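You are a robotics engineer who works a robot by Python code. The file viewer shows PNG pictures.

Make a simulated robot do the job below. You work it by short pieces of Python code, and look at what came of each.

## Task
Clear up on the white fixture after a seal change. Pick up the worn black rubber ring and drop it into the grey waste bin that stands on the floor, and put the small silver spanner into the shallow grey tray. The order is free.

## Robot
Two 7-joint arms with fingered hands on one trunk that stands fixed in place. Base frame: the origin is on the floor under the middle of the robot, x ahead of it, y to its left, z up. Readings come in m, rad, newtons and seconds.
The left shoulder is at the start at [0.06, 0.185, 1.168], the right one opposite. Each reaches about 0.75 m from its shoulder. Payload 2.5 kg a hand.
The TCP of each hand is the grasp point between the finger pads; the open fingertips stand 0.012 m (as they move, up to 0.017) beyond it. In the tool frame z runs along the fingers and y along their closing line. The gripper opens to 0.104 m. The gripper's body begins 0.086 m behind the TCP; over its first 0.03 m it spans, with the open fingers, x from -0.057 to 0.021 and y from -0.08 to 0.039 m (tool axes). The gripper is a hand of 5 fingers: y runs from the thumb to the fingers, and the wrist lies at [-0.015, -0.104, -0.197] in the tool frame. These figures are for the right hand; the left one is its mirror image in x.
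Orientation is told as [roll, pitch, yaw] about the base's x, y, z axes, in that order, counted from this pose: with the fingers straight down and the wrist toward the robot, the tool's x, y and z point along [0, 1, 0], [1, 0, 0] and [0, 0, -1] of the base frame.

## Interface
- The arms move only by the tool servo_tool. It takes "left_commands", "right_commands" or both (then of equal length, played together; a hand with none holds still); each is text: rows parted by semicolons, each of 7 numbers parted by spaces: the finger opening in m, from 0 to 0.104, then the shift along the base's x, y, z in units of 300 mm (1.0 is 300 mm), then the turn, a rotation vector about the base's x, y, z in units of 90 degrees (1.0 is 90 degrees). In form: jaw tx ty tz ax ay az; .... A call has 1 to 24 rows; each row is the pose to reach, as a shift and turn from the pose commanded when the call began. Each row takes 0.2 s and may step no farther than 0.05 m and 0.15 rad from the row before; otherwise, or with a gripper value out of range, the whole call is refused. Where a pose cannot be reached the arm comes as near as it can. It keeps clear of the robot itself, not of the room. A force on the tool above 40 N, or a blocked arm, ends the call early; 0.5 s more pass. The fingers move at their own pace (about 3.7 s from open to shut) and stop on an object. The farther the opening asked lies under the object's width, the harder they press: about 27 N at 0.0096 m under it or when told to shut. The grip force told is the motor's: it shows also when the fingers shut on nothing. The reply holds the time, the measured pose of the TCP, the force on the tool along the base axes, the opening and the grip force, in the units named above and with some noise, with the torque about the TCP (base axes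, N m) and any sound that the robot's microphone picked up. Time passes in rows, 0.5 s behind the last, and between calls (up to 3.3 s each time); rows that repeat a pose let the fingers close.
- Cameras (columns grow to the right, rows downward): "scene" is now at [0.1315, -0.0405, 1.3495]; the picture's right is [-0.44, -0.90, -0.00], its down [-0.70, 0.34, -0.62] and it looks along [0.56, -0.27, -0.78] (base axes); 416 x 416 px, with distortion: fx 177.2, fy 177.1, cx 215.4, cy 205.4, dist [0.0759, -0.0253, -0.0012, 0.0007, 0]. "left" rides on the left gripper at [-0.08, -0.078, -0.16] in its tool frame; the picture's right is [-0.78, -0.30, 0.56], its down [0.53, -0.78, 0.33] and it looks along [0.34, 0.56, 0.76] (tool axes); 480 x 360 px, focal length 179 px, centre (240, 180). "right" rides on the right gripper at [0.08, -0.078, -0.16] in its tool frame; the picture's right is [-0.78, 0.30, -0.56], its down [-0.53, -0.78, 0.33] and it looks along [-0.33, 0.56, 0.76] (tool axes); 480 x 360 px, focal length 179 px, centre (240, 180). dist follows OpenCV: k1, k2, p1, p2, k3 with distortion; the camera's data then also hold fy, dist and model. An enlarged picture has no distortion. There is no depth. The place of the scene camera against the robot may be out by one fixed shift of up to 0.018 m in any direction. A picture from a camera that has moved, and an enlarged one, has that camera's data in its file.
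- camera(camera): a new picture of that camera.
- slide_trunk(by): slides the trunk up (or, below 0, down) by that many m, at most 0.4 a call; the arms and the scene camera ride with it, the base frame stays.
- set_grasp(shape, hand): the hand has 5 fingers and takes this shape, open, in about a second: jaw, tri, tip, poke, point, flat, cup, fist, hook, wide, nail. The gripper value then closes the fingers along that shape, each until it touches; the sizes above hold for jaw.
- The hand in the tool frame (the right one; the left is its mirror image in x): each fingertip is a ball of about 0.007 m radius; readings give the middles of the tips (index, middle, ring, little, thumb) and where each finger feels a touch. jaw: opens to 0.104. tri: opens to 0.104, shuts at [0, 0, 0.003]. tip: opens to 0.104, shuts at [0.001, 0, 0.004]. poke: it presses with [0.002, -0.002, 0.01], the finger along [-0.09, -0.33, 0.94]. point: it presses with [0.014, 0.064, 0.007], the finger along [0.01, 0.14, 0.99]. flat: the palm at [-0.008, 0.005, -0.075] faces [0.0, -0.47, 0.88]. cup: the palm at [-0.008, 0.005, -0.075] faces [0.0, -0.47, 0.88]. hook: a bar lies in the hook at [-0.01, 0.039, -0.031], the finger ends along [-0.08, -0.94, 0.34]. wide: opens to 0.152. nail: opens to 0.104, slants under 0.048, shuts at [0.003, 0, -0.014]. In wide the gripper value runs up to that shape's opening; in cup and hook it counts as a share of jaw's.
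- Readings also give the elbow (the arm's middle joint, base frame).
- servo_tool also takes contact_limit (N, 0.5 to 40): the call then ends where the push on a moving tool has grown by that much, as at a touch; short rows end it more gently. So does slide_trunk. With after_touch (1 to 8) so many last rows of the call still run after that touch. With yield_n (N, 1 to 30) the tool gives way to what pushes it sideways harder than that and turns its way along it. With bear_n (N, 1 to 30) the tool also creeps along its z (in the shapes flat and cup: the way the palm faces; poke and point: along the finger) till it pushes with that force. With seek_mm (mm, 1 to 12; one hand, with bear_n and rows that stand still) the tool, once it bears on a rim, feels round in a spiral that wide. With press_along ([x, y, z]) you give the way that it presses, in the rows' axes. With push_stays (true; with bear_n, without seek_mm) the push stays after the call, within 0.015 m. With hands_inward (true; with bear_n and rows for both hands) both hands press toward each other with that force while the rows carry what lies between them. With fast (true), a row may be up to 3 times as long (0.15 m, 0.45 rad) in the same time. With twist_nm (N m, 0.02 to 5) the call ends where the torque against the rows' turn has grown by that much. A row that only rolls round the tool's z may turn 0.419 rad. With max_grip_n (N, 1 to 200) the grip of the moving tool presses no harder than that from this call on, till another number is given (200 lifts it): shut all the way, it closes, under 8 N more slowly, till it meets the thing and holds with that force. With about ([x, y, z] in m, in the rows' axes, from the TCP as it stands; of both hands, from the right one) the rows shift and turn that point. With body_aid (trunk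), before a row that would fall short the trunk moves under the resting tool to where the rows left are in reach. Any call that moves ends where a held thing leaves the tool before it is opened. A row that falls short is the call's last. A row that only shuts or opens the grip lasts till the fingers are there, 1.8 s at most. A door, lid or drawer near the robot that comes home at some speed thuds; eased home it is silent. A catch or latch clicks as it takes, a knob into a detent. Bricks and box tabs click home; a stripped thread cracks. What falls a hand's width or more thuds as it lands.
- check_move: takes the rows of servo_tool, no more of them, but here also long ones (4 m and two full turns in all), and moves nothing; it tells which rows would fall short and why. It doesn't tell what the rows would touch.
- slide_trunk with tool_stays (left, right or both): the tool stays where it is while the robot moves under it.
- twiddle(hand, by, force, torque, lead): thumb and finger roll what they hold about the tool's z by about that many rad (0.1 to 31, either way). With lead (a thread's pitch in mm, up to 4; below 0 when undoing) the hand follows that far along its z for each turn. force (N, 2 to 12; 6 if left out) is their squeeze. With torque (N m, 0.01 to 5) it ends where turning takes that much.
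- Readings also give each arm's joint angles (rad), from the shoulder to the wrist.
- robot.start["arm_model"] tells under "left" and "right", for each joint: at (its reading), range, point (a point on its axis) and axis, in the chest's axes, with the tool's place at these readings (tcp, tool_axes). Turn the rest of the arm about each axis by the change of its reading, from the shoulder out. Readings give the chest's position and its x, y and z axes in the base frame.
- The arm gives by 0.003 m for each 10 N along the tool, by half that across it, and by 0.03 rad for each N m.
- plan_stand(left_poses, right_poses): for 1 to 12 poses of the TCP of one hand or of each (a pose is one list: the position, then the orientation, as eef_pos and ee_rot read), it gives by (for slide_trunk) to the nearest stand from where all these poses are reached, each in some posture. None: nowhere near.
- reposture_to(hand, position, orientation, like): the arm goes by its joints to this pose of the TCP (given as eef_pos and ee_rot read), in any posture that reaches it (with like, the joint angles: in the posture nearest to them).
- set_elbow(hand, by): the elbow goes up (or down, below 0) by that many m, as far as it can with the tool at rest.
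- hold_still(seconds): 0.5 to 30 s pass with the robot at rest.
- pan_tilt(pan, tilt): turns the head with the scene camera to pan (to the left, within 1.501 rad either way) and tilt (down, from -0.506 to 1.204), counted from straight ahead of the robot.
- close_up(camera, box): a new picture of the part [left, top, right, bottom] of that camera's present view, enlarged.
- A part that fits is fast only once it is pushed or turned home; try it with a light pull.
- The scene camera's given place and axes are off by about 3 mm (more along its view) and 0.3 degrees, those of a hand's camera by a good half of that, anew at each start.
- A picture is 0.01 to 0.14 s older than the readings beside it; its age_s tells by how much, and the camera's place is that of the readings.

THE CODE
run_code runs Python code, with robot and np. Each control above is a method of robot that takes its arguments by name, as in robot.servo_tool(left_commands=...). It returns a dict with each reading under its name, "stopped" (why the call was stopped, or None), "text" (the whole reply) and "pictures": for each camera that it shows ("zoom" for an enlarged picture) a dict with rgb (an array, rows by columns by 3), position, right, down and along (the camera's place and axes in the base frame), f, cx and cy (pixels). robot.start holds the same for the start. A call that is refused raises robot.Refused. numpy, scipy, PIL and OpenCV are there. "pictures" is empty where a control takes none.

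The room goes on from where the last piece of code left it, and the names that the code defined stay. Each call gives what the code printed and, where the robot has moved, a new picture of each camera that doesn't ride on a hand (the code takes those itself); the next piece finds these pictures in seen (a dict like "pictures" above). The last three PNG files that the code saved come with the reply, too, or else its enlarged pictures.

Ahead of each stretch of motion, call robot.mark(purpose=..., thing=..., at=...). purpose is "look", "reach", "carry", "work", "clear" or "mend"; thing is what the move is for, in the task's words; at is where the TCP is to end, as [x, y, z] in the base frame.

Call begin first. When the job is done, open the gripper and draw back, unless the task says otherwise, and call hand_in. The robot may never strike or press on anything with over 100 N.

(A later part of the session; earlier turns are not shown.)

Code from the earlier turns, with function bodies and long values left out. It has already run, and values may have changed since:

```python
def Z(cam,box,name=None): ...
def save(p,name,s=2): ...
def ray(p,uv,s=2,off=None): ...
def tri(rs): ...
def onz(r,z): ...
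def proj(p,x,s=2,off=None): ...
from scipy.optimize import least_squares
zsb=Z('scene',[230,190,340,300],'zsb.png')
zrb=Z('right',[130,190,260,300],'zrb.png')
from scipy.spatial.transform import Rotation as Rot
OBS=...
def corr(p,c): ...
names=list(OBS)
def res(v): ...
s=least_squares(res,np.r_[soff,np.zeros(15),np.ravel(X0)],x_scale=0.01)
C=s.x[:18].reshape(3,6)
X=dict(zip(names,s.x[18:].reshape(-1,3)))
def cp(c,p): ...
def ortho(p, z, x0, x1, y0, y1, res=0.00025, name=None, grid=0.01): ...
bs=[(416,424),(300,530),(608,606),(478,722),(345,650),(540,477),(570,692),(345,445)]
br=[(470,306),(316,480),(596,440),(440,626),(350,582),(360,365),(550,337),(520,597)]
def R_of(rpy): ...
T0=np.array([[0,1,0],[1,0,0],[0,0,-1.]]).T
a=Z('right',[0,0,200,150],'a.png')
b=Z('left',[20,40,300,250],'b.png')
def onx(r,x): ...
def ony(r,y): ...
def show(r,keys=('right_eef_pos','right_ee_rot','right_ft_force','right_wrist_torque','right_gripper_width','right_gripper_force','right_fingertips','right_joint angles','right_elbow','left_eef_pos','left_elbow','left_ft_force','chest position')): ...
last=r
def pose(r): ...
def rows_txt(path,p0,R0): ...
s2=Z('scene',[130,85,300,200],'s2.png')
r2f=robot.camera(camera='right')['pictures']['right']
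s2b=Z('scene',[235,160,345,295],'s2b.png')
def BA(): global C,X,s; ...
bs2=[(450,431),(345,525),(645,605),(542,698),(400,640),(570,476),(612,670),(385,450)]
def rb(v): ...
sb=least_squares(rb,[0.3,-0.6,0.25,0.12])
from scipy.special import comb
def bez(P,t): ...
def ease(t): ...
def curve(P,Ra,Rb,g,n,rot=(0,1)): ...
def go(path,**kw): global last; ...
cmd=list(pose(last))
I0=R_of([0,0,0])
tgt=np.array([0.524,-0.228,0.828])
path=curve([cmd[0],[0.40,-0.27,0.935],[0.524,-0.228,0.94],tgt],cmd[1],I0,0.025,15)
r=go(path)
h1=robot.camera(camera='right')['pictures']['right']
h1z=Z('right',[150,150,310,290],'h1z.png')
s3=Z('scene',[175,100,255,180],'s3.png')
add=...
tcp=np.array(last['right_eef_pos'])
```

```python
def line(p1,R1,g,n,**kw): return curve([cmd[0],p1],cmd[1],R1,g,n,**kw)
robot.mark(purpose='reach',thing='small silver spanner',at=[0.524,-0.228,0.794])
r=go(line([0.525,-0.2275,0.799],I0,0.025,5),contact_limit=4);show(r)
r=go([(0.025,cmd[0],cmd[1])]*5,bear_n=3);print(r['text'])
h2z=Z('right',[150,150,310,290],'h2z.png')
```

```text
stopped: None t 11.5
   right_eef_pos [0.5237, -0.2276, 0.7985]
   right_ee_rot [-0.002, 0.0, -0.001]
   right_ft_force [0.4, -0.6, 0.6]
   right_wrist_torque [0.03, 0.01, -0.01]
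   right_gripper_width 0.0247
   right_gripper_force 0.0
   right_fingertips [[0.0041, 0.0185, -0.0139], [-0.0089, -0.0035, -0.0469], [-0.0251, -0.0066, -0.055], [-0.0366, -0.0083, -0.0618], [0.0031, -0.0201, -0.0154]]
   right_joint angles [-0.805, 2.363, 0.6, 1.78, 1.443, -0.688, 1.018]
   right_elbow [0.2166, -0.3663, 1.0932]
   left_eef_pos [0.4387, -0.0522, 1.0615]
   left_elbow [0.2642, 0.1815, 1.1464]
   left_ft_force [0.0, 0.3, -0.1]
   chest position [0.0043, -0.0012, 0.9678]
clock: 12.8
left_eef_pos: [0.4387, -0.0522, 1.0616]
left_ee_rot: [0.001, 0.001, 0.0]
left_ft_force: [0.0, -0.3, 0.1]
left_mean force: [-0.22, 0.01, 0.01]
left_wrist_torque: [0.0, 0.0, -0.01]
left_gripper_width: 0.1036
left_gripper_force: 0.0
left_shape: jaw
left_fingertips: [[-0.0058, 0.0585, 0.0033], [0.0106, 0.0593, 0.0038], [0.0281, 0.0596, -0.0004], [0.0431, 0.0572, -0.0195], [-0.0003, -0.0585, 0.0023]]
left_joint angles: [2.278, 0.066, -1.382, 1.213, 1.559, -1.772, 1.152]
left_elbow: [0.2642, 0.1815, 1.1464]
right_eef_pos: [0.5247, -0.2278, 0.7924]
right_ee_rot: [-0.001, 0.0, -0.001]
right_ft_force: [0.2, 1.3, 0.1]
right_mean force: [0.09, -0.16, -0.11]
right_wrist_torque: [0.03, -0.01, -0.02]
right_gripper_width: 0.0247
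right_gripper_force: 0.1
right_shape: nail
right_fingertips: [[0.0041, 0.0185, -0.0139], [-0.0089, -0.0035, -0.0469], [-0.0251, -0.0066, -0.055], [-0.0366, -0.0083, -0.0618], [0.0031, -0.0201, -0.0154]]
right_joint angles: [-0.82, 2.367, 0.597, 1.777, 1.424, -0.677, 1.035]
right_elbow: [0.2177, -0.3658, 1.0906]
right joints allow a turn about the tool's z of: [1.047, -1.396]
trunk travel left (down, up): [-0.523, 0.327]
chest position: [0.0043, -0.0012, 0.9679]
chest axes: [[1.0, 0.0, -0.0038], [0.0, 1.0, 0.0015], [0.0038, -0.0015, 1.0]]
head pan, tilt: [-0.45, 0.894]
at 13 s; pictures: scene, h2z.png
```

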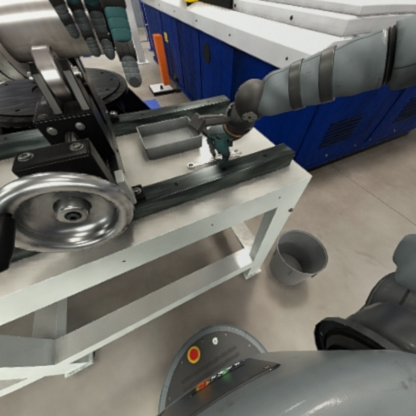

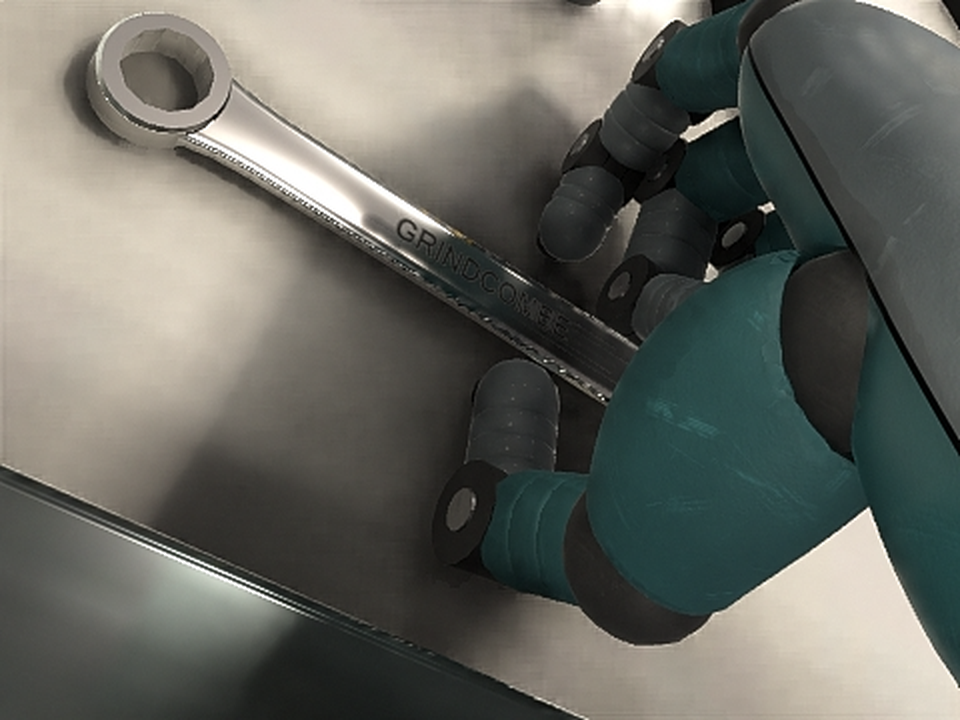

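```python
r=go([(0.025,cmd[0],cmd[1])]*4,bear_n=3);show(r,('right_eef_pos','right_ft_force','right_mean force','right_fingertips'));print([ (k,v) for k,v in r.items() if 'touch' in k])
if r['right_ft_force'][2]>1.5 or r['right_mean force'][2]>1.2:
    r=go([(0.0,cmd[0],cmd[1])]*4,bear_n=3,max_grip_n=7);print(r['text'])
h2z=Z('right',[150,150,310,290],'h2z.png')
```

```text
stopped: None t 13.8
   right_eef_pos [0.5247, -0.2276, 0.7922]
   right_ft_force [-0.1, 0.7, 2.2]
   right_mean force [-0.26, 0.04, 2.42]
   right_fingertips [[0.0023, 0.019, -0.0136], [-0.0089, -0.0035, -0.0469], [-0.0251, -0.0066, -0.055], [-0.0366, -0.0083, -0.0618], [0.0031, -0.0201, -0.0154]]
[('right_touch', [[0.0064, 0.0138, -0.0075], None, None, None, None])]
clock: 15.6
left_eef_pos: [0.4387, -0.0521, 1.0616]
left_ee_rot: [0.001, 0.001, 0.001]
left_ft_force: [0.2, 0.4, 0.3]
left_mean force: [-0.17, 0.04, -0.17]
left_wrist_torque: [-0.01, 0.03, 0.01]
left_gripper_width: 0.1036
left_gripper_force: 0.1
left_shape: jaw
left_fingertips: [[-0.0058, 0.0585, 0.0033], [0.0106, 0.0593, 0.0038], [0.0281, 0.0596, -0.0004], [0.0431, 0.0572, -0.0195], [-0.0003, -0.0585, 0.0023]]
left_joint angles: [2.276, 0.065, -1.382, 1.211, 1.559, -1.772, 1.15]
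left_elbow: [0.2642, 0.1815, 1.1464]
right_eef_pos: [0.5246, -0.2274, 0.7925]
right_ee_rot: [0.0, -0.003, -0.001]
right_ft_force: [0.6, 0.7, 3.7]
right_mean force: [0.62, 0.01, 3.34]
right_wrist_torque: [0.0, -0.01, -0.02]
right_gripper_width: 0.009
right_gripper_force: 4.6
right_shape: nail
right_fingertips: [[0.0023, 0.0116, -0.0134], [-0.0086, -0.004, -0.0539], [-0.0248, -0.0068, -0.061], [-0.0365, -0.0071, -0.0667], [0.0019, -0.0133, -0.015]]
right_touch: [[0.0038, 0.0071, -0.0112], -, -, -, [0.0023, -0.0084, -0.0118]]
right_joint angles: [-0.82, 2.365, 0.597, 1.78, 1.419, -0.674, 1.04]
right_elbow: [0.2177, -0.3658, 1.0906]
right joints allow a turn about the tool's z of: [1.047, -1.396]
trunk travel left (down, up): [-0.523, 0.327]
chest position: [0.004, -0.001, 0.9679]
chest axes: [[1.0, 0.0, -0.0035], [0.0, 1.0, 0.0013], [0.0035, -0.0013, 1.0]]
head pan, tilt: [-0.45, 0.894]
at 16 s; pictures: scene, h2z.png
```

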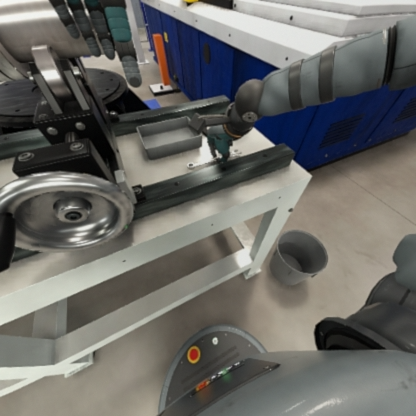

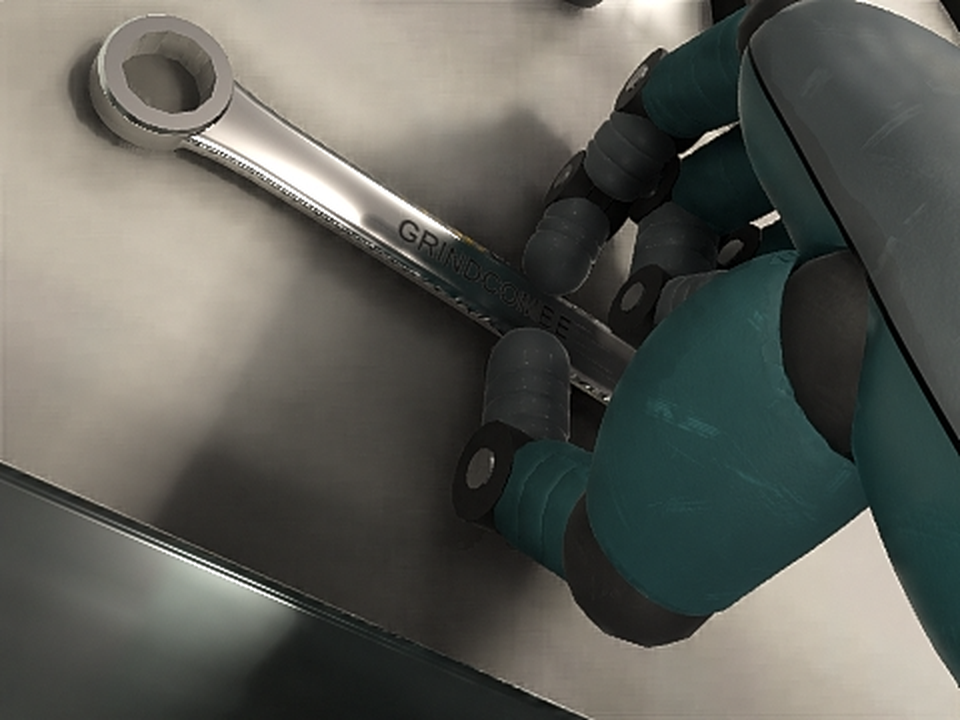

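```python
robot.mark(purpose='carry',thing='small silver spanner',at=[0.669,-0.137,0.797])
pg=cmd[0].copy()
r=go([(0.0,pg+[0,0,dz],I0) for dz in (0.004,0.011,0.019,0.027,0.035,0.042)])
K=('right_eef_pos','right_ee_rot','right_ft_force','right_mean force','right_wrist_torque','right_gripper_width','right_gripper_force','right_fingertips','right_touch')
show(r,K)
h3z=Z('right',[150,150,310,290],'h3z.png')
s4=Z('scene',[175,100,255,180],'s4.png')
```

```text
stopped: None t 17.1
   right_eef_pos [0.5248, -0.2275, 0.8331]
   right_ee_rot [-0.002, 0.0, -0.002]
   right_ft_force [-0.1, -0.4, 0.0]
   right_mean force None
   right_wrist_torque [0.0, -0.01, -0.01]
   right_gripper_width 0.0069
   right_gripper_force 7.4
   right_fingertips [[0.0035, 0.0093, -0.0155], [-0.0099, -0.0016, -0.0576], [-0.0245, -0.0038, -0.0656], [-0.0373, -0.0061, -0.0707], [0.0016, -0.0132, -0.0144]]
   right_touch [[0.0037, 0.0037, -0.0127], None, None, None, [0.0013, -0.008, -0.0067]]
at 17 s; pictures: scene, h3z.png, s4.png
```

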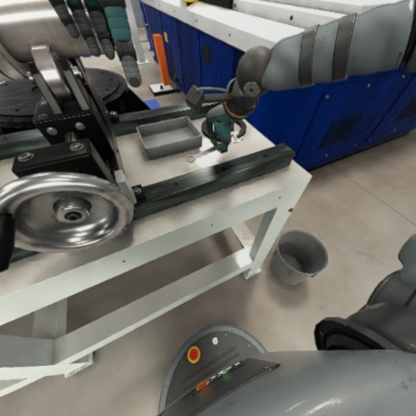

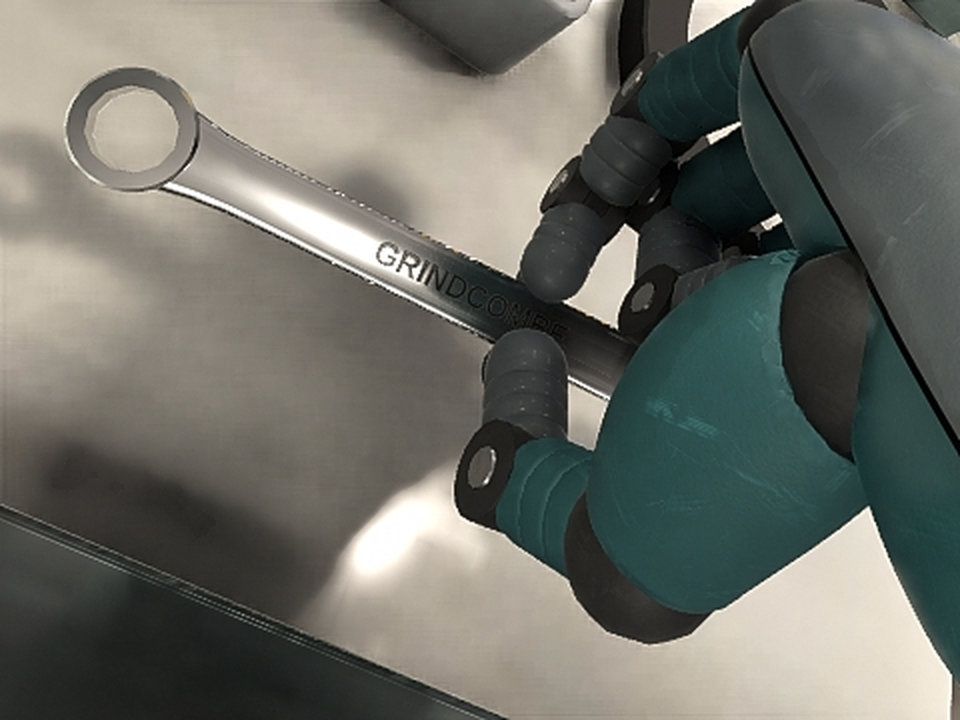

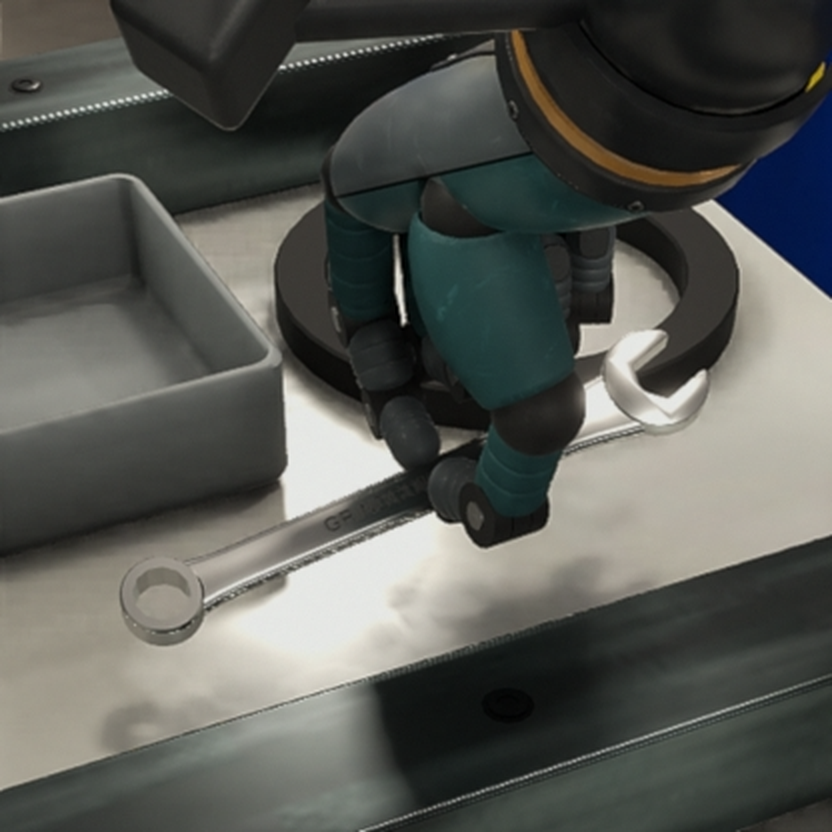

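```python
tcp=np.array(last['right_eef_pos'])
for n,u,v in [('ring',(132,129),(161,594)),('G',(387,254),(331,524))]:
    x,e=tri([ray(cp('r',h3z),u),ray(cp('s',s4),v)]);print(n,x,x-tcp,e)
l4=Z('left',[300,95,440,200],'l4.png')
h4z=Z('right',[150,150,310,290],'h4z.png')
s5=Z('scene',[175,100,255,180],'s5.png')
```

```text
ring [ 0.5184 -0.1458  0.8366] [-0.0064  0.0817  0.0035] [np.float64(0.2), np.float64(0.2)]
G [ 0.5206 -0.1946  0.8416] [-0.0042  0.0329  0.0085] [np.float64(0.2), np.float64(0.2)]
at 17 s; pictures: l4.png, h4z.png, s5.png
```

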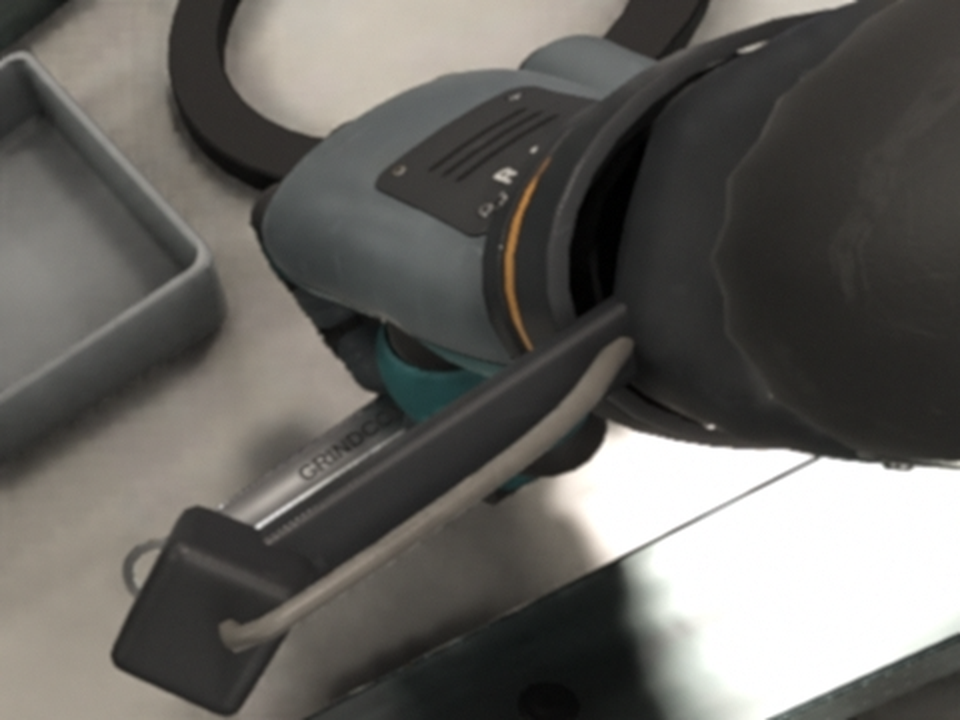

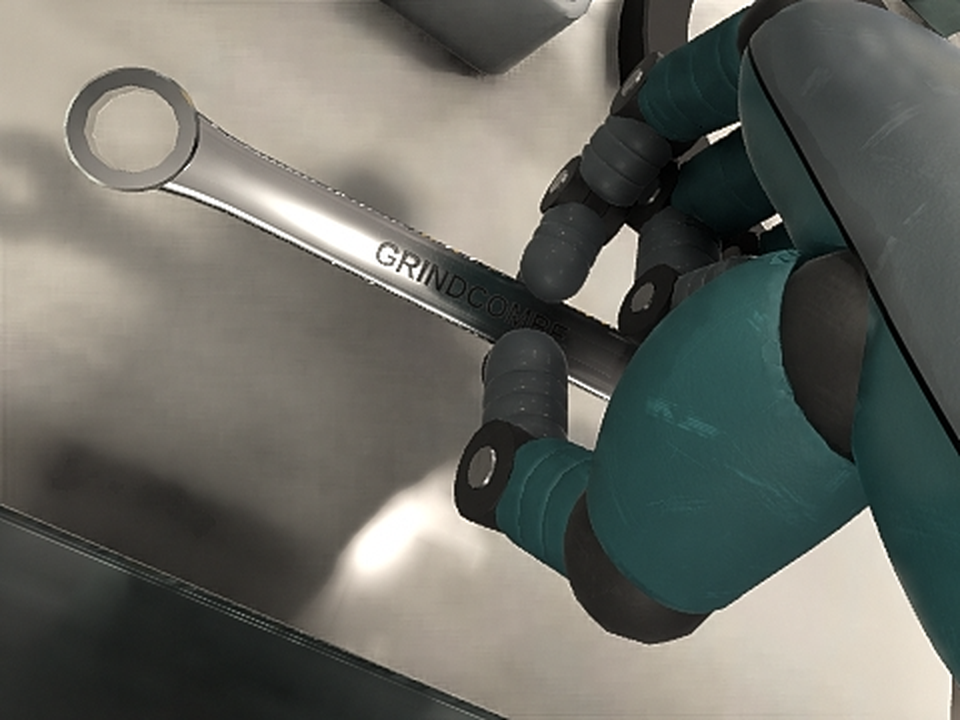

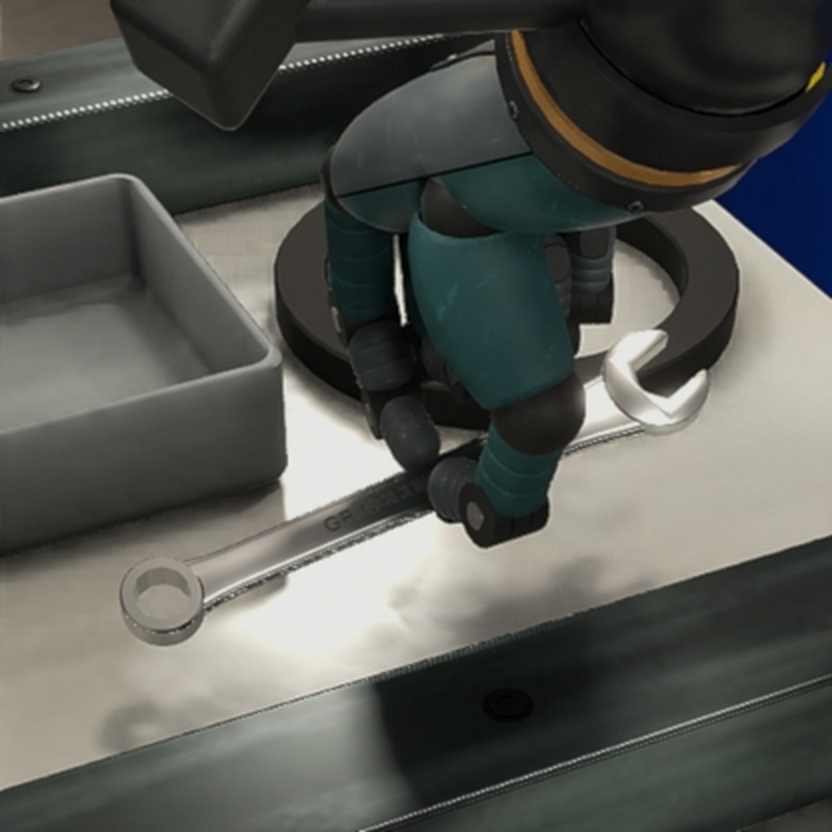

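```python
U=[('l',b,u) for u in [(575,113),(721,290),(660,172),(607,195),(678,276),(700,232)]]+[('r',a,u) for u in [(800,30),(820,68),(860,40),(880,0)]]
f=least_squares(lambda v:[np.linalg.norm(ony(ray(cp(c_,p),u),v[1])[[0,2]]-v[[0,2]])-v[3] for c_,p,u in U]+[(v[0]-0.614)*0.3],[0.614,-0.07,1.08,0.05]);print('cyl',f.x,np.abs(f.fun).max());cyl=f.x
# spanner outline relative to TCP in the unrotated hand (base axes)
ax=np.array([-0.027,0.988,-0.15]);ax/=np.linalg.norm(ax)
pin=np.array([-0.002,0.0025,0.0100])
wv=np.cross(ax,[0,0,1]);wv/=np.linalg.norm(wv);wv=Rot.from_rotvec(-ax*0.47).apply(wv);print(wv)
th=np.linspace(0,2*np.pi,40)
o2=[(0.080+0.0106*np.cos(t),0.0106*np.sin(t)) for t in th]+[(-0.0705+0.0145*np.cos(t),0.015*np.sin(t)) for t in th if np.cos(t)>-0.55]+[(-0.0785,0.011),(-0.0826,-0.003),(-0.0815,-0.008)]
SP=np.array([pin+ax*s_+wv*w for s_,w in o2])
trc=np.mean([X[k] for k in('trayFR','trayNR','trayNL','trayFL')],0);print(trc)
hx,hy=0.0617,0.0817
for yaw in (29,31,32,33,35):
    Rp=R_of([0.12,-0.07,np.radians(yaw)]);Q=Rp.apply(SP);lo,hi=Q.min(0),Q.max(0)
    print(yaw,'margin',hx-(hi-lo)[0]/2,hy-(hi-lo)[1]/2,'tcp',trc[:2]-(lo+hi)[:2]/2,'low',lo[2])
Rp=R_of([0.12,-0.07,np.radians(32)]);Q=Rp.apply(SP);lo,hi=Q.min(0),Q.max(0);pxy=trc[:2]-(lo+hi)[:2]/2
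path=curve([cmd[0],cmd[0]+[0,0,0.05],[0.60,-0.19,0.885],[*pxy,0.89],[*pxy,0.852]],cmd[1],Rp,0.0,16,rot=(0.05,0.85))
for g,p,R in path:
    cam=p+R.apply([-0.085,0.084,0.17]);rad=max(0,np.hypot(cam[0]-cyl[0],cam[2]-cyl[2])-cyl[3]);dy=max(0,cyl[1]-cam[1])
    lf=np.array([0.498,-0.058,1.06])
    print(p,'low',round((p+R.apply(SP))[:,2].min(),3),'cam',cam,'cyl',round(np.hypot(rad,dy),3),'left finger',round(np.linalg.norm(cam-lf),3))
print(robot.check_move(right_commands=rows_txt(path+[(0,[*pxy,0.795],Rp)],*cmd))['text'])
```

```text
cyl [ 0.5975 -0.0793  1.0924  0.0481] 0.008873609610307122
[0.8894 0.0923 0.4478]
[ 0.6638 -0.131   0.8399]
29 margin 0.012336186590313679 0.005164599697475972 tcp [ 0.6674 -0.1335] low 0.00198657034727084
31 margin 0.010072960225144506 0.006555771608350941 tcp [ 0.6675 -0.1333] low 0.001986570347270838
32 margin 0.008964765008556759 0.007285799754264785 tcp [ 0.6676 -0.1332] low 0.001986570347270841
33 margin 0.007872633455405113 0.00803849518644005 tcp [ 0.6677 -0.1331] low 0.001986570347270841
35 margin 0.005712019273373677 0.0096014694731556 tcp [ 0.6678 -0.1329] low 0.0019865703472708384
[ 0.5247 -0.2274  0.8368] low 0.83 cam [ 0.4396 -0.1434  1.0068] cyl 0.146 left finger 0.116
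[ 0.5256 -0.2269  0.8432] low 0.837 cam [ 0.4393 -0.1447  1.0134] cyl 0.144 left finger 0.115
[ 0.5292 -0.225   0.8525] low 0.846 cam [ 0.4402 -0.1467  1.0231] cyl 0.141 left finger 0.112
[ 0.5372 -0.2207  0.8619] low 0.857 cam [ 0.4444 -0.1482  1.0331] cyl 0.135 left finger 0.108
[ 0.5489 -0.2141  0.8695] low 0.865 cam [ 0.4518 -0.1489  1.0413] cyl 0.127 left finger 0.104
[ 0.5631 -0.2057  0.875 ] low 0.872 cam [ 0.4616 -0.1491  1.0473] cyl 0.118 left finger 0.099
[ 0.5786 -0.1962  0.8786] low 0.876 cam [ 0.4731 -0.149   1.0513] cyl 0.108 left finger 0.095
[ 0.5946 -0.1859  0.8807] low 0.88 cam [ 0.4856 -0.1485  1.0536] cyl 0.099 left finger 0.092
[ 0.6106 -0.1753  0.8813] low 0.881 cam [ 0.4989 -0.1475  1.0543] cyl 0.089 left finger 0.09
[ 0.6258 -0.1647  0.8805] low 0.881 cam [ 0.5121 -0.1458  1.0535] cyl 0.081 left finger 0.089
[ 0.6398 -0.1547  0.8782] low 0.879 cam [ 0.5249 -0.1433  1.051 ] cyl 0.073 left finger 0.09
[ 0.6518 -0.1457  0.8742] low 0.876 cam [ 0.5362 -0.14    1.0468] cyl 0.067 left finger 0.091
[ 0.6609 -0.1386  0.8681] low 0.87 cam [ 0.5451 -0.1361  1.0406] cyl 0.062 left finger 0.093
[ 0.6661 -0.1345  0.8605] low 0.863 cam [ 0.5502 -0.1326  1.033 ] cyl 0.06 left finger 0.095
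[ 0.6675 -0.1333  0.8543] low 0.856 cam [ 0.5516 -0.1314  1.0268] cyl 0.061 left finger 0.097
[ 0.6676 -0.1332  0.852 ] low 0.854 cam [ 0.5517 -0.1313  1.0245] cyl 0.062 left finger 0.098
right hand would fall short: row 10, 11, 12, 13, 14, 15, 16, 17 (row 10: joint 1, 2 at its end (1 is at the shoulder); short by 0.011 m and 0.035 rad; no clear posture reaches the last pose from here; it does with the tool turned by [-0.052, -0.244, -0.035] rad about the base axes; with body_aid the robot looks for a place from which the rows are in reach)
right fingertips at the last pose, as now bent (base frame): [[0.673, -0.127, 0.81], [0.671, -0.15, 0.851], [0.678, -0.166, 0.855], [0.683, -0.177, 0.859], [0.656, -0.141, 0.807]]
at 17 s; pictures: scene
```

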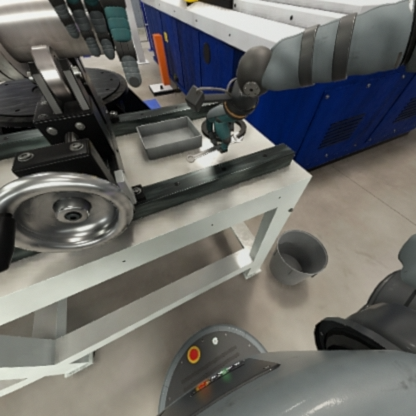

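```python
AM=robot.start['arm_model']['right']
at=np.array(AM['at']);rng=np.array(AM['range']);PT=np.array(AM['point']);AX=np.array(AM['axis']);AX/=np.linalg.norm(AX,axis=1)[:,None]
def fk(q,chest=None):
    chest=np.array(last['chest position']) if chest is None else chest
    CA=np.array(last['chest axes']).T
    R=np.eye(3);t=np.zeros(3);pts=[]
    for i in range(7):
        pts.append(R@PT[i]+t)
        Ri=Rot.from_rotvec(AX[i]*(q[i]-at[i])).as_matrix()
        t=t+R@(PT[i]-Ri@PT[i]);R=R@Ri
    p=R@np.array(AM['tcp'])+t;T=R@np.array(AM['tool_axes']).T
    return CA@p+chest,Rot.from_matrix(CA@T@T0.T),np.array(pts)@CA.T+chest
qn=np.array(last['right_joint angles']);p,R,pts=fk(qn);print(qn,p,R.as_euler('xyz'),pts[3],last['right_elbow'])
def ik(p,R,q0,w=0.002):
    def f(q):
        a_,b_,_=fk(q);return np.r_[a_-p,0.2*(b_*R.inv()).as_rotvec(),w*(q-q0)]
    s_=least_squares(f,np.clip(q0,rng[:,0]+.02,rng[:,1]-.02),bounds=(rng[:,0]+.01,rng[:,1]-.01));return s_.x,np.linalg.norm(s_.fun[:6])
hov=np.array([*pxy,0.86])
print(ik(hov,Rp,np.array([1.5,0.3,-1,0.5,1,0,0])))
for via in ([0.42,-0.33,0.88],[0.40,-0.38,0.88],[0.36,-0.33,0.88],[0.36,-0.40,0.88],[0.40,-0.45,0.88],[0.32,-0.33,0.88],[0.28,-0.33,0.88],[0.25,-0.325,0.92]):
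    path=[(0,cmd[0]+[0,0,0.04],I0),(0,via,I0),(0,[0.53,-0.23,0.87],I0),(0,hov,Rp),(0,[*pxy,0.795],Rp)]
    print(via,robot.check_move(right_commands=rows_txt(path,*cmd))['text'].split('\n')[0])
```

```text
[-0.738  2.361  0.635  1.752  1.567 -0.757  0.909] [ 0.524  -0.2253  0.8344] [-0.0014 -0.0027  0.    ] [ 0.2086 -0.3657  1.1048] [0.2055, -0.369, 1.1031]
(array([ 1.666 ,  0.1373, -0.8082,  0.1578,  1.2971, -1.211 , -0.5811]), np.float64(0.0049541275048508495))
[0.42, -0.33, 0.88] right hand would fall short: row 4, 5 (row 4: joint 1, 2 at its end (1 is at the shoulder); short by 0.062 m and 0.209 rad; no clear posture reaches the last pose from here; it does with the tool turned by [-0.052, -0.244, -0.035] rad about the base axes; with body_aid the robot looks for a place from which the rows are in reach)
[0.4, -0.38, 0.88] right hand would fall short: row 4, 5 (row 4: the arm is stretched; short by 0.008 m and 0.017 rad; no clear posture reaches the last pose from here; it does with the tool turned by [-0.052, -0.244, -0.035] rad about the base axes; with body_aid the robot looks for a place from which the rows are in reach)
[0.36, -0.33, 0.88] right hand would fall short: row 4, 5 (row 4: joint 1, 2 at its end (1 is at the shoulder); short by 0.062 m and 0.209 rad; no clear posture reaches the last pose from here; it does with the tool turned by [-0.052, -0.244, -0.035] rad about the base axes; with body_aid the robot looks for a place from which the rows are in reach)
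[0.36, -0.4, 0.88] right hand would fall short: row 4, 5 (row 4: the arm is stretched; short by 0.008 m and 0.035 rad; no clear posture reaches the last pose from here; it does with the tool turned by [-0.052, -0.244, -0.035] rad about the base axes; with body_aid the robot looks for a place from which the rows are in reach)
[0.4, -0.45, 0.88] right hand would fall short: row 4, 5 (row 4: joint 1, 2 at its end (1 is at the shoulder); short by 0.063 m and 0.209 rad; no clear posture reaches the last pose from here; it does with the tool turned by [-0.052, -0.244, -0.035] rad about the base axes; with body_aid the robot looks for a place from which the rows are in reach)
[0.32, -0.33, 0.88] right hand would fall short: row 4, 5 (row 4: joint 1, 2 at its end (1 is at the shoulder); short by 0.06 m and 0.209 rad; no clear posture reaches the last pose from here; it does with the tool turned by [-0.052, -0.244, -0.035] rad about the base axes; with body_aid the robot looks for a place from which the rows are in reach)
[0.28, -0.33, 0.88] right hand would fall short: row 4, 5 (row 4: joint 1, 2 at its end (1 is at the shoulder); short by 0.063 m and 0.209 rad; no clear posture reaches the last pose from here; it does with the tool turned by [-0.052, -0.244, -0.035] rad about the base axes; with body_aid the robot looks for a place from which the rows are in reach)
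[0.25, -0.325, 0.92] right hand would fall short: row 4, 5 (row 4: joint 1, 2 at its end (1 is at the shoulder); short by 0.063 m and 0.209 rad; no clear posture reaches the last pose from here; it does with the tool turned by [-0.052, -0.244, -0.035] rad about the base axes; with body_aid the robot looks for a place from which the rows are in reach)
at 17 s; pictures: scene
```

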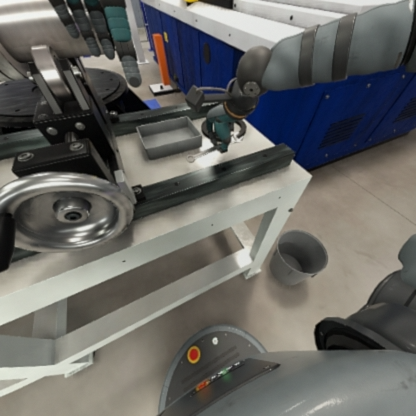

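```python
def follow(q,pa,Ra,pb,Rb,n=8):
    for u in np.linspace(0,1,n+1)[1:]:
        q,e=ik(pa+(np.array(pb)-pa)*u,Rot.from_rotvec((Rb*Ra.inv()).as_rotvec()*u)*Ra,q)
    return q
def evalj(qa,qb,verbose=False):
    pa=fk(qa)[0];pb=fk(qb)[0];dev=0;tilt=0;zmin=9;zmax=0;L=0;pp=pa
    for u in np.linspace(0,1,13):
        p,R,pts=fk(qa+(qb-qa)*u);v=pb-pa;t=np.clip((p-pa)@v/(v@v),0,1)
        dev=max(dev,np.linalg.norm(p-pa-t*v));tilt=max(tilt,np.arccos(R.as_matrix()[2,2]));zmin=min(zmin,p[2]);zmax=max(zmax,p[2]);L+=np.linalg.norm(p-pp);pp=p
        if verbose:print(p,R.as_euler('xyz'),'elbow',pts[3],'cam',p+R.apply([-0.085,0.084,0.17]))
    return np.array([dev,tilt,zmin,zmax,L])
E=np.array([0.55,-0.25,0.89]);RE=R_of([0.05,-0.08,0.25])
for S in ([0.50,-0.27,0.89],[0.47,-0.30,0.89],[0.44,-0.34,0.89],[0.41,-0.37,0.89]):
    qs=follow(qn,cmd[0],I0,S,I0);print('S',S,qs)
    for q1 in (0.6,1.0,1.4,1.8):
        qe,e=ik(E,RE,np.array([q1,0.8,-q1-0.1,1.6,1.5,-0.8,0.6]))
        print('   ',qe,round(e,4),evalj(qs,qe))
```

```text
S [0.5, -0.27, 0.89] [-0.5576  2.2024  0.6449  1.7443  1.7079 -0.9264  0.6582]
    [ 1.3374  0.8922 -0.7778  1.5004  1.2323 -1.4385  0.218 ] 0.0 [0.188  0.2506 0.8399 0.9155 0.4615]
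    [ 1.5043  0.9689 -1.0538  1.5003  1.3608 -1.311   0.2545] 0.0 [0.1853 0.2909 0.8389 0.9145 0.4558]
    [ 1.7395  1.0147 -1.4052  1.5001  1.5011 -1.1686  0.2757] 0.0 [0.183  0.3508 0.8339 0.9129 0.4559]
    [ 2.0038  1.011  -1.7876  1.5     1.6524 -1.0214  0.2747] 0.0 [0.1784 0.4289 0.8258 0.91   0.4611]
S [0.47, -0.3, 0.89] [-0.4245  2.045   0.5796  1.8325  1.6678 -0.999   0.5956]
    [ 1.3374  0.8922 -0.7778  1.5004  1.2323 -1.4385  0.218 ] 0.0 [0.1278 0.2493 0.841  0.8995 0.3658]
    [ 1.5043  0.9689 -1.0538  1.5003  1.3608 -1.311   0.2545] 0.0 [0.1227 0.2861 0.8399 0.898  0.3567]
    [ 1.7395  1.0147 -1.4052  1.5001  1.5011 -1.1686  0.2757] 0.0 [0.1173 0.3403 0.836  0.8969 0.352 ]
    [ 2.0038  1.011  -1.7876  1.5     1.6524 -1.0214  0.2747] 0.0 [0.1129 0.4135 0.8289 0.8952 0.3542]
S [0.44, -0.34, 0.89] [-0.2618  1.8363  0.5255  1.8708  1.6152 -1.1421  0.4689]
    [ 1.3374  0.8922 -0.7778  1.5004  1.2323 -1.4385  0.218 ] 0.0 [0.0692 0.2394 0.8424 0.89   0.2827]
    [ 1.5043  0.9689 -1.0538  1.5003  1.3608 -1.311   0.2545] 0.0 [0.0634 0.2702 0.8416 0.89   0.2715]
    [ 1.7395  1.0147 -1.4052  1.5001  1.5011 -1.1686  0.2757] 0.0 [0.0597 0.3191 0.8381 0.89   0.2642]
    [ 2.0038  1.011  -1.7876  1.5     1.6524 -1.0214  0.2747] 0.0 [0.0598 0.3847 0.832  0.89   0.2678]
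S [0.41, -0.37, 0.89] [-0.1277  1.605   0.5632  1.9028  1.5245 -1.3621  0.3584]
    [ 1.3374  0.8922 -0.7778  1.5004  1.2323 -1.4385  0.218 ] 0.0 [0.0516 0.2283 0.846  0.89   0.2403]
    [ 1.5043  0.9689 -1.0538  1.5003  1.3608 -1.311   0.2545] 0.0 [0.0475 0.2521 0.8469 0.89   0.2302]
    [ 1.7395  1.0147 -1.4052  1.5001  1.5011 -1.1686  0.2757] 0.0 [0.0454 0.288  0.8455 0.89   0.2263]
    [ 2.0038  1.011  -1.7876  1.5     1.6524 -1.0214  0.2747] 0.0 [0.0499 0.3378 0.8413 0.89   0.2403]
at 17 s; pictures: none, as the robot has not moved
```

```python
q=np.array([1.323,2.173,-0.618,2.374,2.0,-1.347,0.384])
for g,p,R in curve([[0.251,-0.3243,0.926],[0.40,-0.27,0.935],[0.524,-0.228,0.94],[0.524,-0.228,0.828]],I0,I0,0,20): q,e=ik(p,R,q)
print('model',q)
Rp=R_of([0.10,-0.20,np.radians(32.5)]);Q=Rp.apply(SP);lo,hi=Q.min(0),Q.max(0);pxy=trc[:2]-(lo+hi)[:2]/2;hov=np.array([*pxy,0.86])
print('margin',hx-(hi-lo)[0]/2,hy-(hi-lo)[1]/2,pxy,lo[2],ik(hov,Rp,np.array([1.5,0.3,-1,0.5,1,0,0])))
for yaw in (0,0.3,0.55):
  for via in ([0.46,-0.33,0.875],[0.43,-0.33,0.875],[0.40,-0.30,0.875],[0.44,-0.38,0.875],[0.40,-0.35,0.875],[0.40,-0.39,0.875],[0.37,-0.37,0.875]):
    Rv=R_of([0,-0.2*yaw/0.55,yaw])
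    path=[(0,cmd[0]+[0,0,0.04],I0),(0,via,Rv),(0,hov+[0,0,0.015],Rp),(0,[*pxy,0.795],Rp)]
    print(yaw,via,follow(qn,cmd[0],I0,via,Rv)[:4],robot.check_move(right_commands=rows_txt(path,*cmd))['text'].split('\n')[0][:90])
```

```text
model [-0.6513  2.4809  0.4322  1.7521  1.6852 -0.5904  0.8993]
margin 0.009740858438354802 0.007540318135150298 [ 0.669  -0.1327] -0.00141924080573246 (array([ 1.522 ,  0.3434, -0.9357,  0.6021,  1.4402, -1.1189, -0.4202]), np.float64(4.4920778384847676e-05))
0 [0.46, -0.33, 0.875] [-0.3784  1.9254  0.5305  1.8367] right hand would fall short: row 3, 4 (row 3: joint 1, 2 at its end (1 is at the shoulder)
0 [0.43, -0.33, 0.875] [-0.2309  1.7871  0.4901  1.9594] right hand would fall short: row 3, 4 (row 3: joint 1, 2 at its end (1 is at the shoulder)
0 [0.4, -0.3, 0.875] [-0.1269  1.722   0.4749  2.14  ] right hand would fall short: row 3, 4 (row 3: joint 1, 2 at its end (1 is at the shoulder)
0 [0.44, -0.38, 0.875] [-0.2613  1.7309  0.5211  1.7844] right hand would fall short: row 3, 4 (row 3: joint 1, 2 at its end (1 is at the shoulder)
0 [0.4, -0.35, 0.875] [-0.1253  1.5451  0.5623  2.02  ] right hand would fall short: row 3, 4 (row 3: joint 1, 2 at its end (1 is at the shoulder)
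0 [0.4, -0.39, 0.875] [-0.1474  1.4735  0.6346  1.9007] every row is in reach
0 [0.37, -0.37, 0.875] [-0.1332  1.351   0.7399  2.0618] right hand would fall short: row 3, 4 (row 3: joint 1, 2 at its end (1 is at the shoulder)
0.3 [0.46, -0.33, 0.875] [-0.4212  1.7533  0.6305  1.8056] right hand would fall short: row 3, 4 (row 3: joint 1, 2 at its end (1 is at the shoulder)
0.3 [0.43, -0.33, 0.875] [-0.2898  1.5942  0.6258  1.9228] right hand would fall short: row 3, 4 (row 3: joint 1, 2 at its end (1 is at the shoulder)
0.3 [0.4, -0.3, 0.875] [-0.2144  1.49    0.6501  2.1132] every row is in reach
0.3 [0.44, -0.38, 0.875] [-0.334   1.5927  0.6563  1.7239] right hand would fall short: row 3, 4 (row 3: joint 1, 2 at its end (1 is at the shoulder)
0.3 [0.4, -0.35, 0.875] [-0.2345  1.4004  0.7343  1.9671] right hand would fall short: row 3, 4 (row 3: joint 1, 2 at its end (1 is at the shoulder)
0.3 [0.4, -0.39, 0.875] [-0.2458  1.3761  0.7778  1.828 ] right hand would fall short: row 3, 4 (row 3: joint 1, 2 at its end (1 is at the shoulder)
0.3 [0.37, -0.37, 0.875] [-0.2341  1.256   0.8806  1.9925] every row is in reach
0.55 [0.46, -0.33, 0.875] [-0.5442  1.6909  0.7453  1.7007] right hand would fall short: row 3, 4 (row 3: joint 1, 2 at its end (1 is at the shoulder)
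0.55 [0.43, -0.33, 0.875] [-0.3922  1.5392  0.717   1.8179] right hand would fall short: row 3, 4 (row 3: joint 1, 2 at its end (1 is at the shoulder)
0.55 [0.4, -0.3, 0.875] [-0.3079  1.4122  0.7428  2.0204] right hand would fall short: row 3, 4 (row 3: joint 1, 2 at its end (1 is at the shoulder)
0.55 [0.44, -0.38, 0.875] [-0.4482  1.5791  0.7354  1.594 ] right hand would fall short: row 3, 4 (row 3: joint 1, 2 at its end (1 is at the shoulder)
0.55 [0.4, -0.35, 0.875] [-0.3112  1.3694  0.7931  1.8522] right hand would fall short: row 3, 4 (row 3: joint 1, 2 at its end (1 is at the shoulder)
0.55 [0.4, -0.39, 0.875] [-0.3113  1.3734  0.8108  1.6945] right hand would fall short: row 3, 4 (row 3: joint 1, 2 at its end (1 is at the shoulder)
0.55 [0.37, -0.37, 0.875] [-0.2893  1.2389  0.9162  1.8676] right hand would fall short: row 3, 4 (row 3: joint 1, 2 at its end (1 is at the shoulder)
at 17 s; pictures: scene
```

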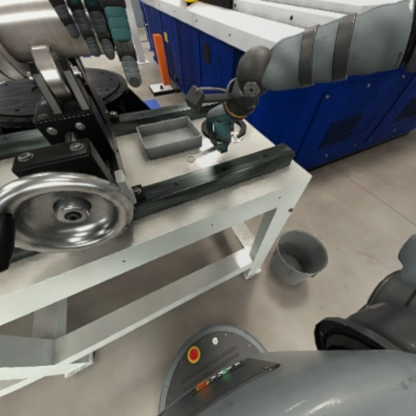

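```python
P1=np.array([0.405,-0.325,0.885]);R1=R_of([0.06,-0.06,0.42])
print(follow(qn,cmd[0],I0,P1,R1))
path=curve([cmd[0],cmd[0]+[0,0,0.055],[0.48,-0.265,0.89],P1],cmd[1],R1,0.0,12,rot=(0.1,1))
print(min((p+R.apply(SP))[:,2].min() for g,p,R in path if (p+R.apply(SP))[:,0].min()<0.49))
t=robot.check_move(right_commands=rows_txt(path,*cmd))['text'];print(t)
if t.startswith('every'):
    robot.mark(purpose='carry',thing='small silver spanner',at=[0.669,-0.133,0.80])
    r=go(path);show(r,K+('right_joint angles','right_elbow'))
    h5z=Z('right',[150,150,310,290],'h5z.png')
```

```text
[-0.3019  1.5751  0.7065  1.8725  1.8136 -1.2538 -0.0684]
0.868321750152772
every row is in reach
right fingertips at the last pose, as now bent (base frame): [[0.411, -0.319, 0.9], [0.405, -0.339, 0.941], [0.41, -0.355, 0.947], [0.413, -0.367, 0.951], [0.392, -0.33, 0.898]]
stopped: None t 19.9
   right_eef_pos [0.4036, -0.3274, 0.8842]
   right_ee_rot [0.059, -0.063, 0.424]
   right_ft_force [0.5, -0.2, -0.8]
   right_mean force None
   right_wrist_torque [0.01, 0.02, 0.01]
   right_gripper_width 0.0062
   right_gripper_force 7.0
   right_fingertips [[0.0038, 0.0097, -0.0142], [-0.0078, -0.0022, -0.0592], [-0.0245, -0.0038, -0.0656], [-0.0373, -0.0061, -0.0707], [0.0016, -0.0132, -0.0144]]
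   right_touch [[0.0031, 0.0038, -0.0116], None, None, None, [0.0003, -0.0086, -0.0072]]
   right_joint angles [-0.264, 1.564, 0.675, 1.887, 1.806, -1.26, -0.065]
   right_elbow [0.0782, -0.4541, 0.9735]
at 20 s; pictures: scene, h5z.png
```

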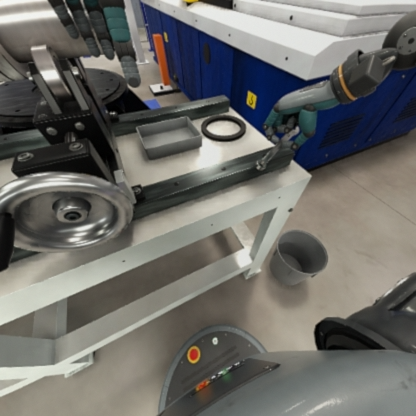

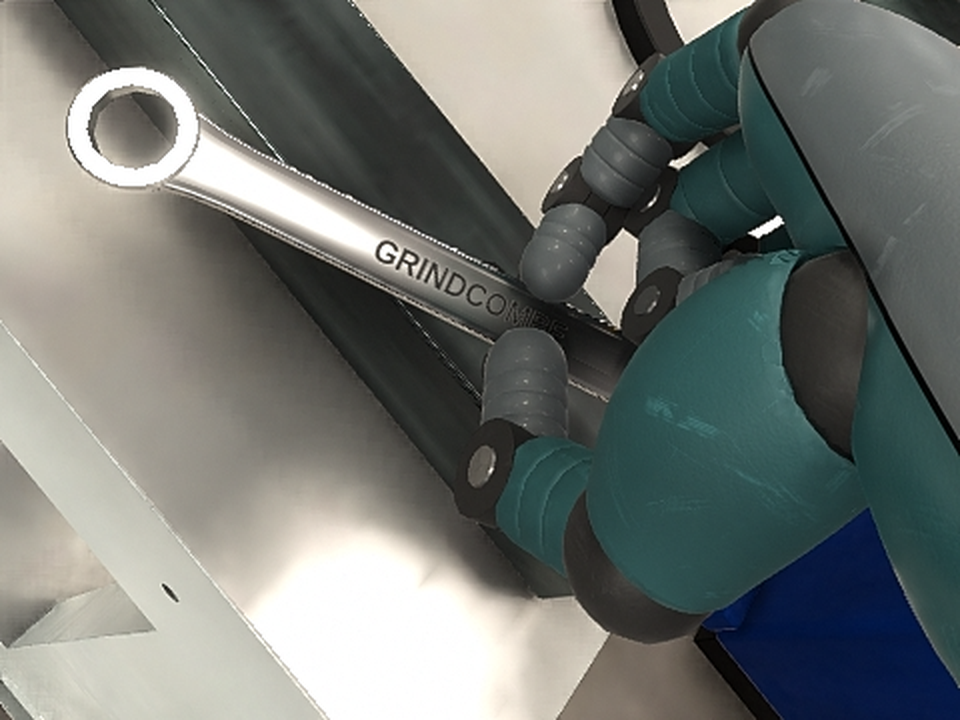

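```python
r=robot.set_elbow(hand='right',by=-0.09);last=r;show(r,K+('right_joint angles','right_elbow'))
Rp=R_of([0.10,-0.17,np.radians(33)]);Q=Rp.apply(SP);lo,hi=Q.min(0),Q.max(0);pxy=trc[:2]-(lo+hi)[:2]/2
path=curve([cmd[0],[0.58,-0.21,0.88],[*pxy,0.89],[*pxy,0.853]],cmd[1],Rp,0.0,16,rot=(0,0.8))
print(pxy,np.array([np.r_[p,(p+R.apply(SP))[:,2].min()] for g,p,R in path]))
print(robot.check_move(right_commands=rows_txt(path+[(0,[*pxy,0.795],Rp)],*cmd))['text'])
q=np.array(r['right_joint angles'])
for g,p,R in path:q,e=ik(p,R,q)
print(q,e,fk(q)[2][3])
```

```text
stopped: None t 20.4
   right_eef_pos [0.4038, -0.3274, 0.8843]
   right_ee_rot [0.06, -0.061, 0.423]
   right_ft_force [-0.1, 0.0, -1.5]
   right_mean force None
   right_wrist_torque [-0.02, -0.02, -0.02]
   right_gripper_width 0.0062
   right_gripper_force 7.0
   right_fingertips [[0.0038, 0.0097, -0.0142], [-0.0078, -0.0022, -0.0592], [-0.0245, -0.0038, -0.0656], [-0.0373, -0.0061, -0.0707], [0.0029, -0.0134, -0.0141]]
   right_touch [[0.0034, 0.0039, -0.0116], None, None, None, [0.0, -0.0073, -0.0071]]
   right_joint angles [-0.264, 1.566, 0.675, 1.887, 1.806, -1.258, -0.063]
   right_elbow [0.0782, -0.4541, 0.9735]
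[ 0.6687 -0.1328] [[ 0.4082 -0.3229  0.8849  0.8822]
 [ 0.4171 -0.317   0.8847  0.882 ]
 [ 0.4309 -0.3078  0.8843  0.8819]
 [ 0.4488 -0.2958  0.884   0.8817]
 [ 0.4699 -0.2814  0.8837  0.8816]
 [ 0.4934 -0.2652  0.8834  0.8816]
 [ 0.5183 -0.2477  0.8831  0.8815]
 [ 0.5438 -0.2294  0.8828  0.8814]
 [ 0.5692 -0.2108  0.8823  0.8811]
 [ 0.5936 -0.1925  0.8815  0.8803]
 [ 0.6161 -0.1752  0.8799  0.8789]
 [ 0.6361 -0.1596  0.8773  0.8762]
 [ 0.6525 -0.1463  0.8728  0.8717]
 [ 0.6639 -0.1369  0.8655  0.8645]
 [ 0.6684 -0.1331  0.8568  0.8557]
 [ 0.6687 -0.1328  0.853   0.852 ]]
right hand would fall short: row 12, 13, 14, 15, 16, 17 (row 12: joint 1, 2 at its end (1 is at the shoulder); short by 0.011 m and 0.0 rad; another posture of the arm reaches the last pose; with body_aid the robot looks for a place from which the rows are in reach)
right fingertips at the last pose, as now bent (base frame): [[0.673, -0.127, 0.81], [0.667, -0.151, 0.851], [0.674, -0.167, 0.855], [0.679, -0.179, 0.858], [0.655, -0.14, 0.806]]
[-1.1419  2.5556  0.9246  1.1221  2.4412 -0.5088 -0.3882] 0.040816630859719524 [ 0.2778 -0.3207  1.0534]
at 20 s; pictures: scene
```

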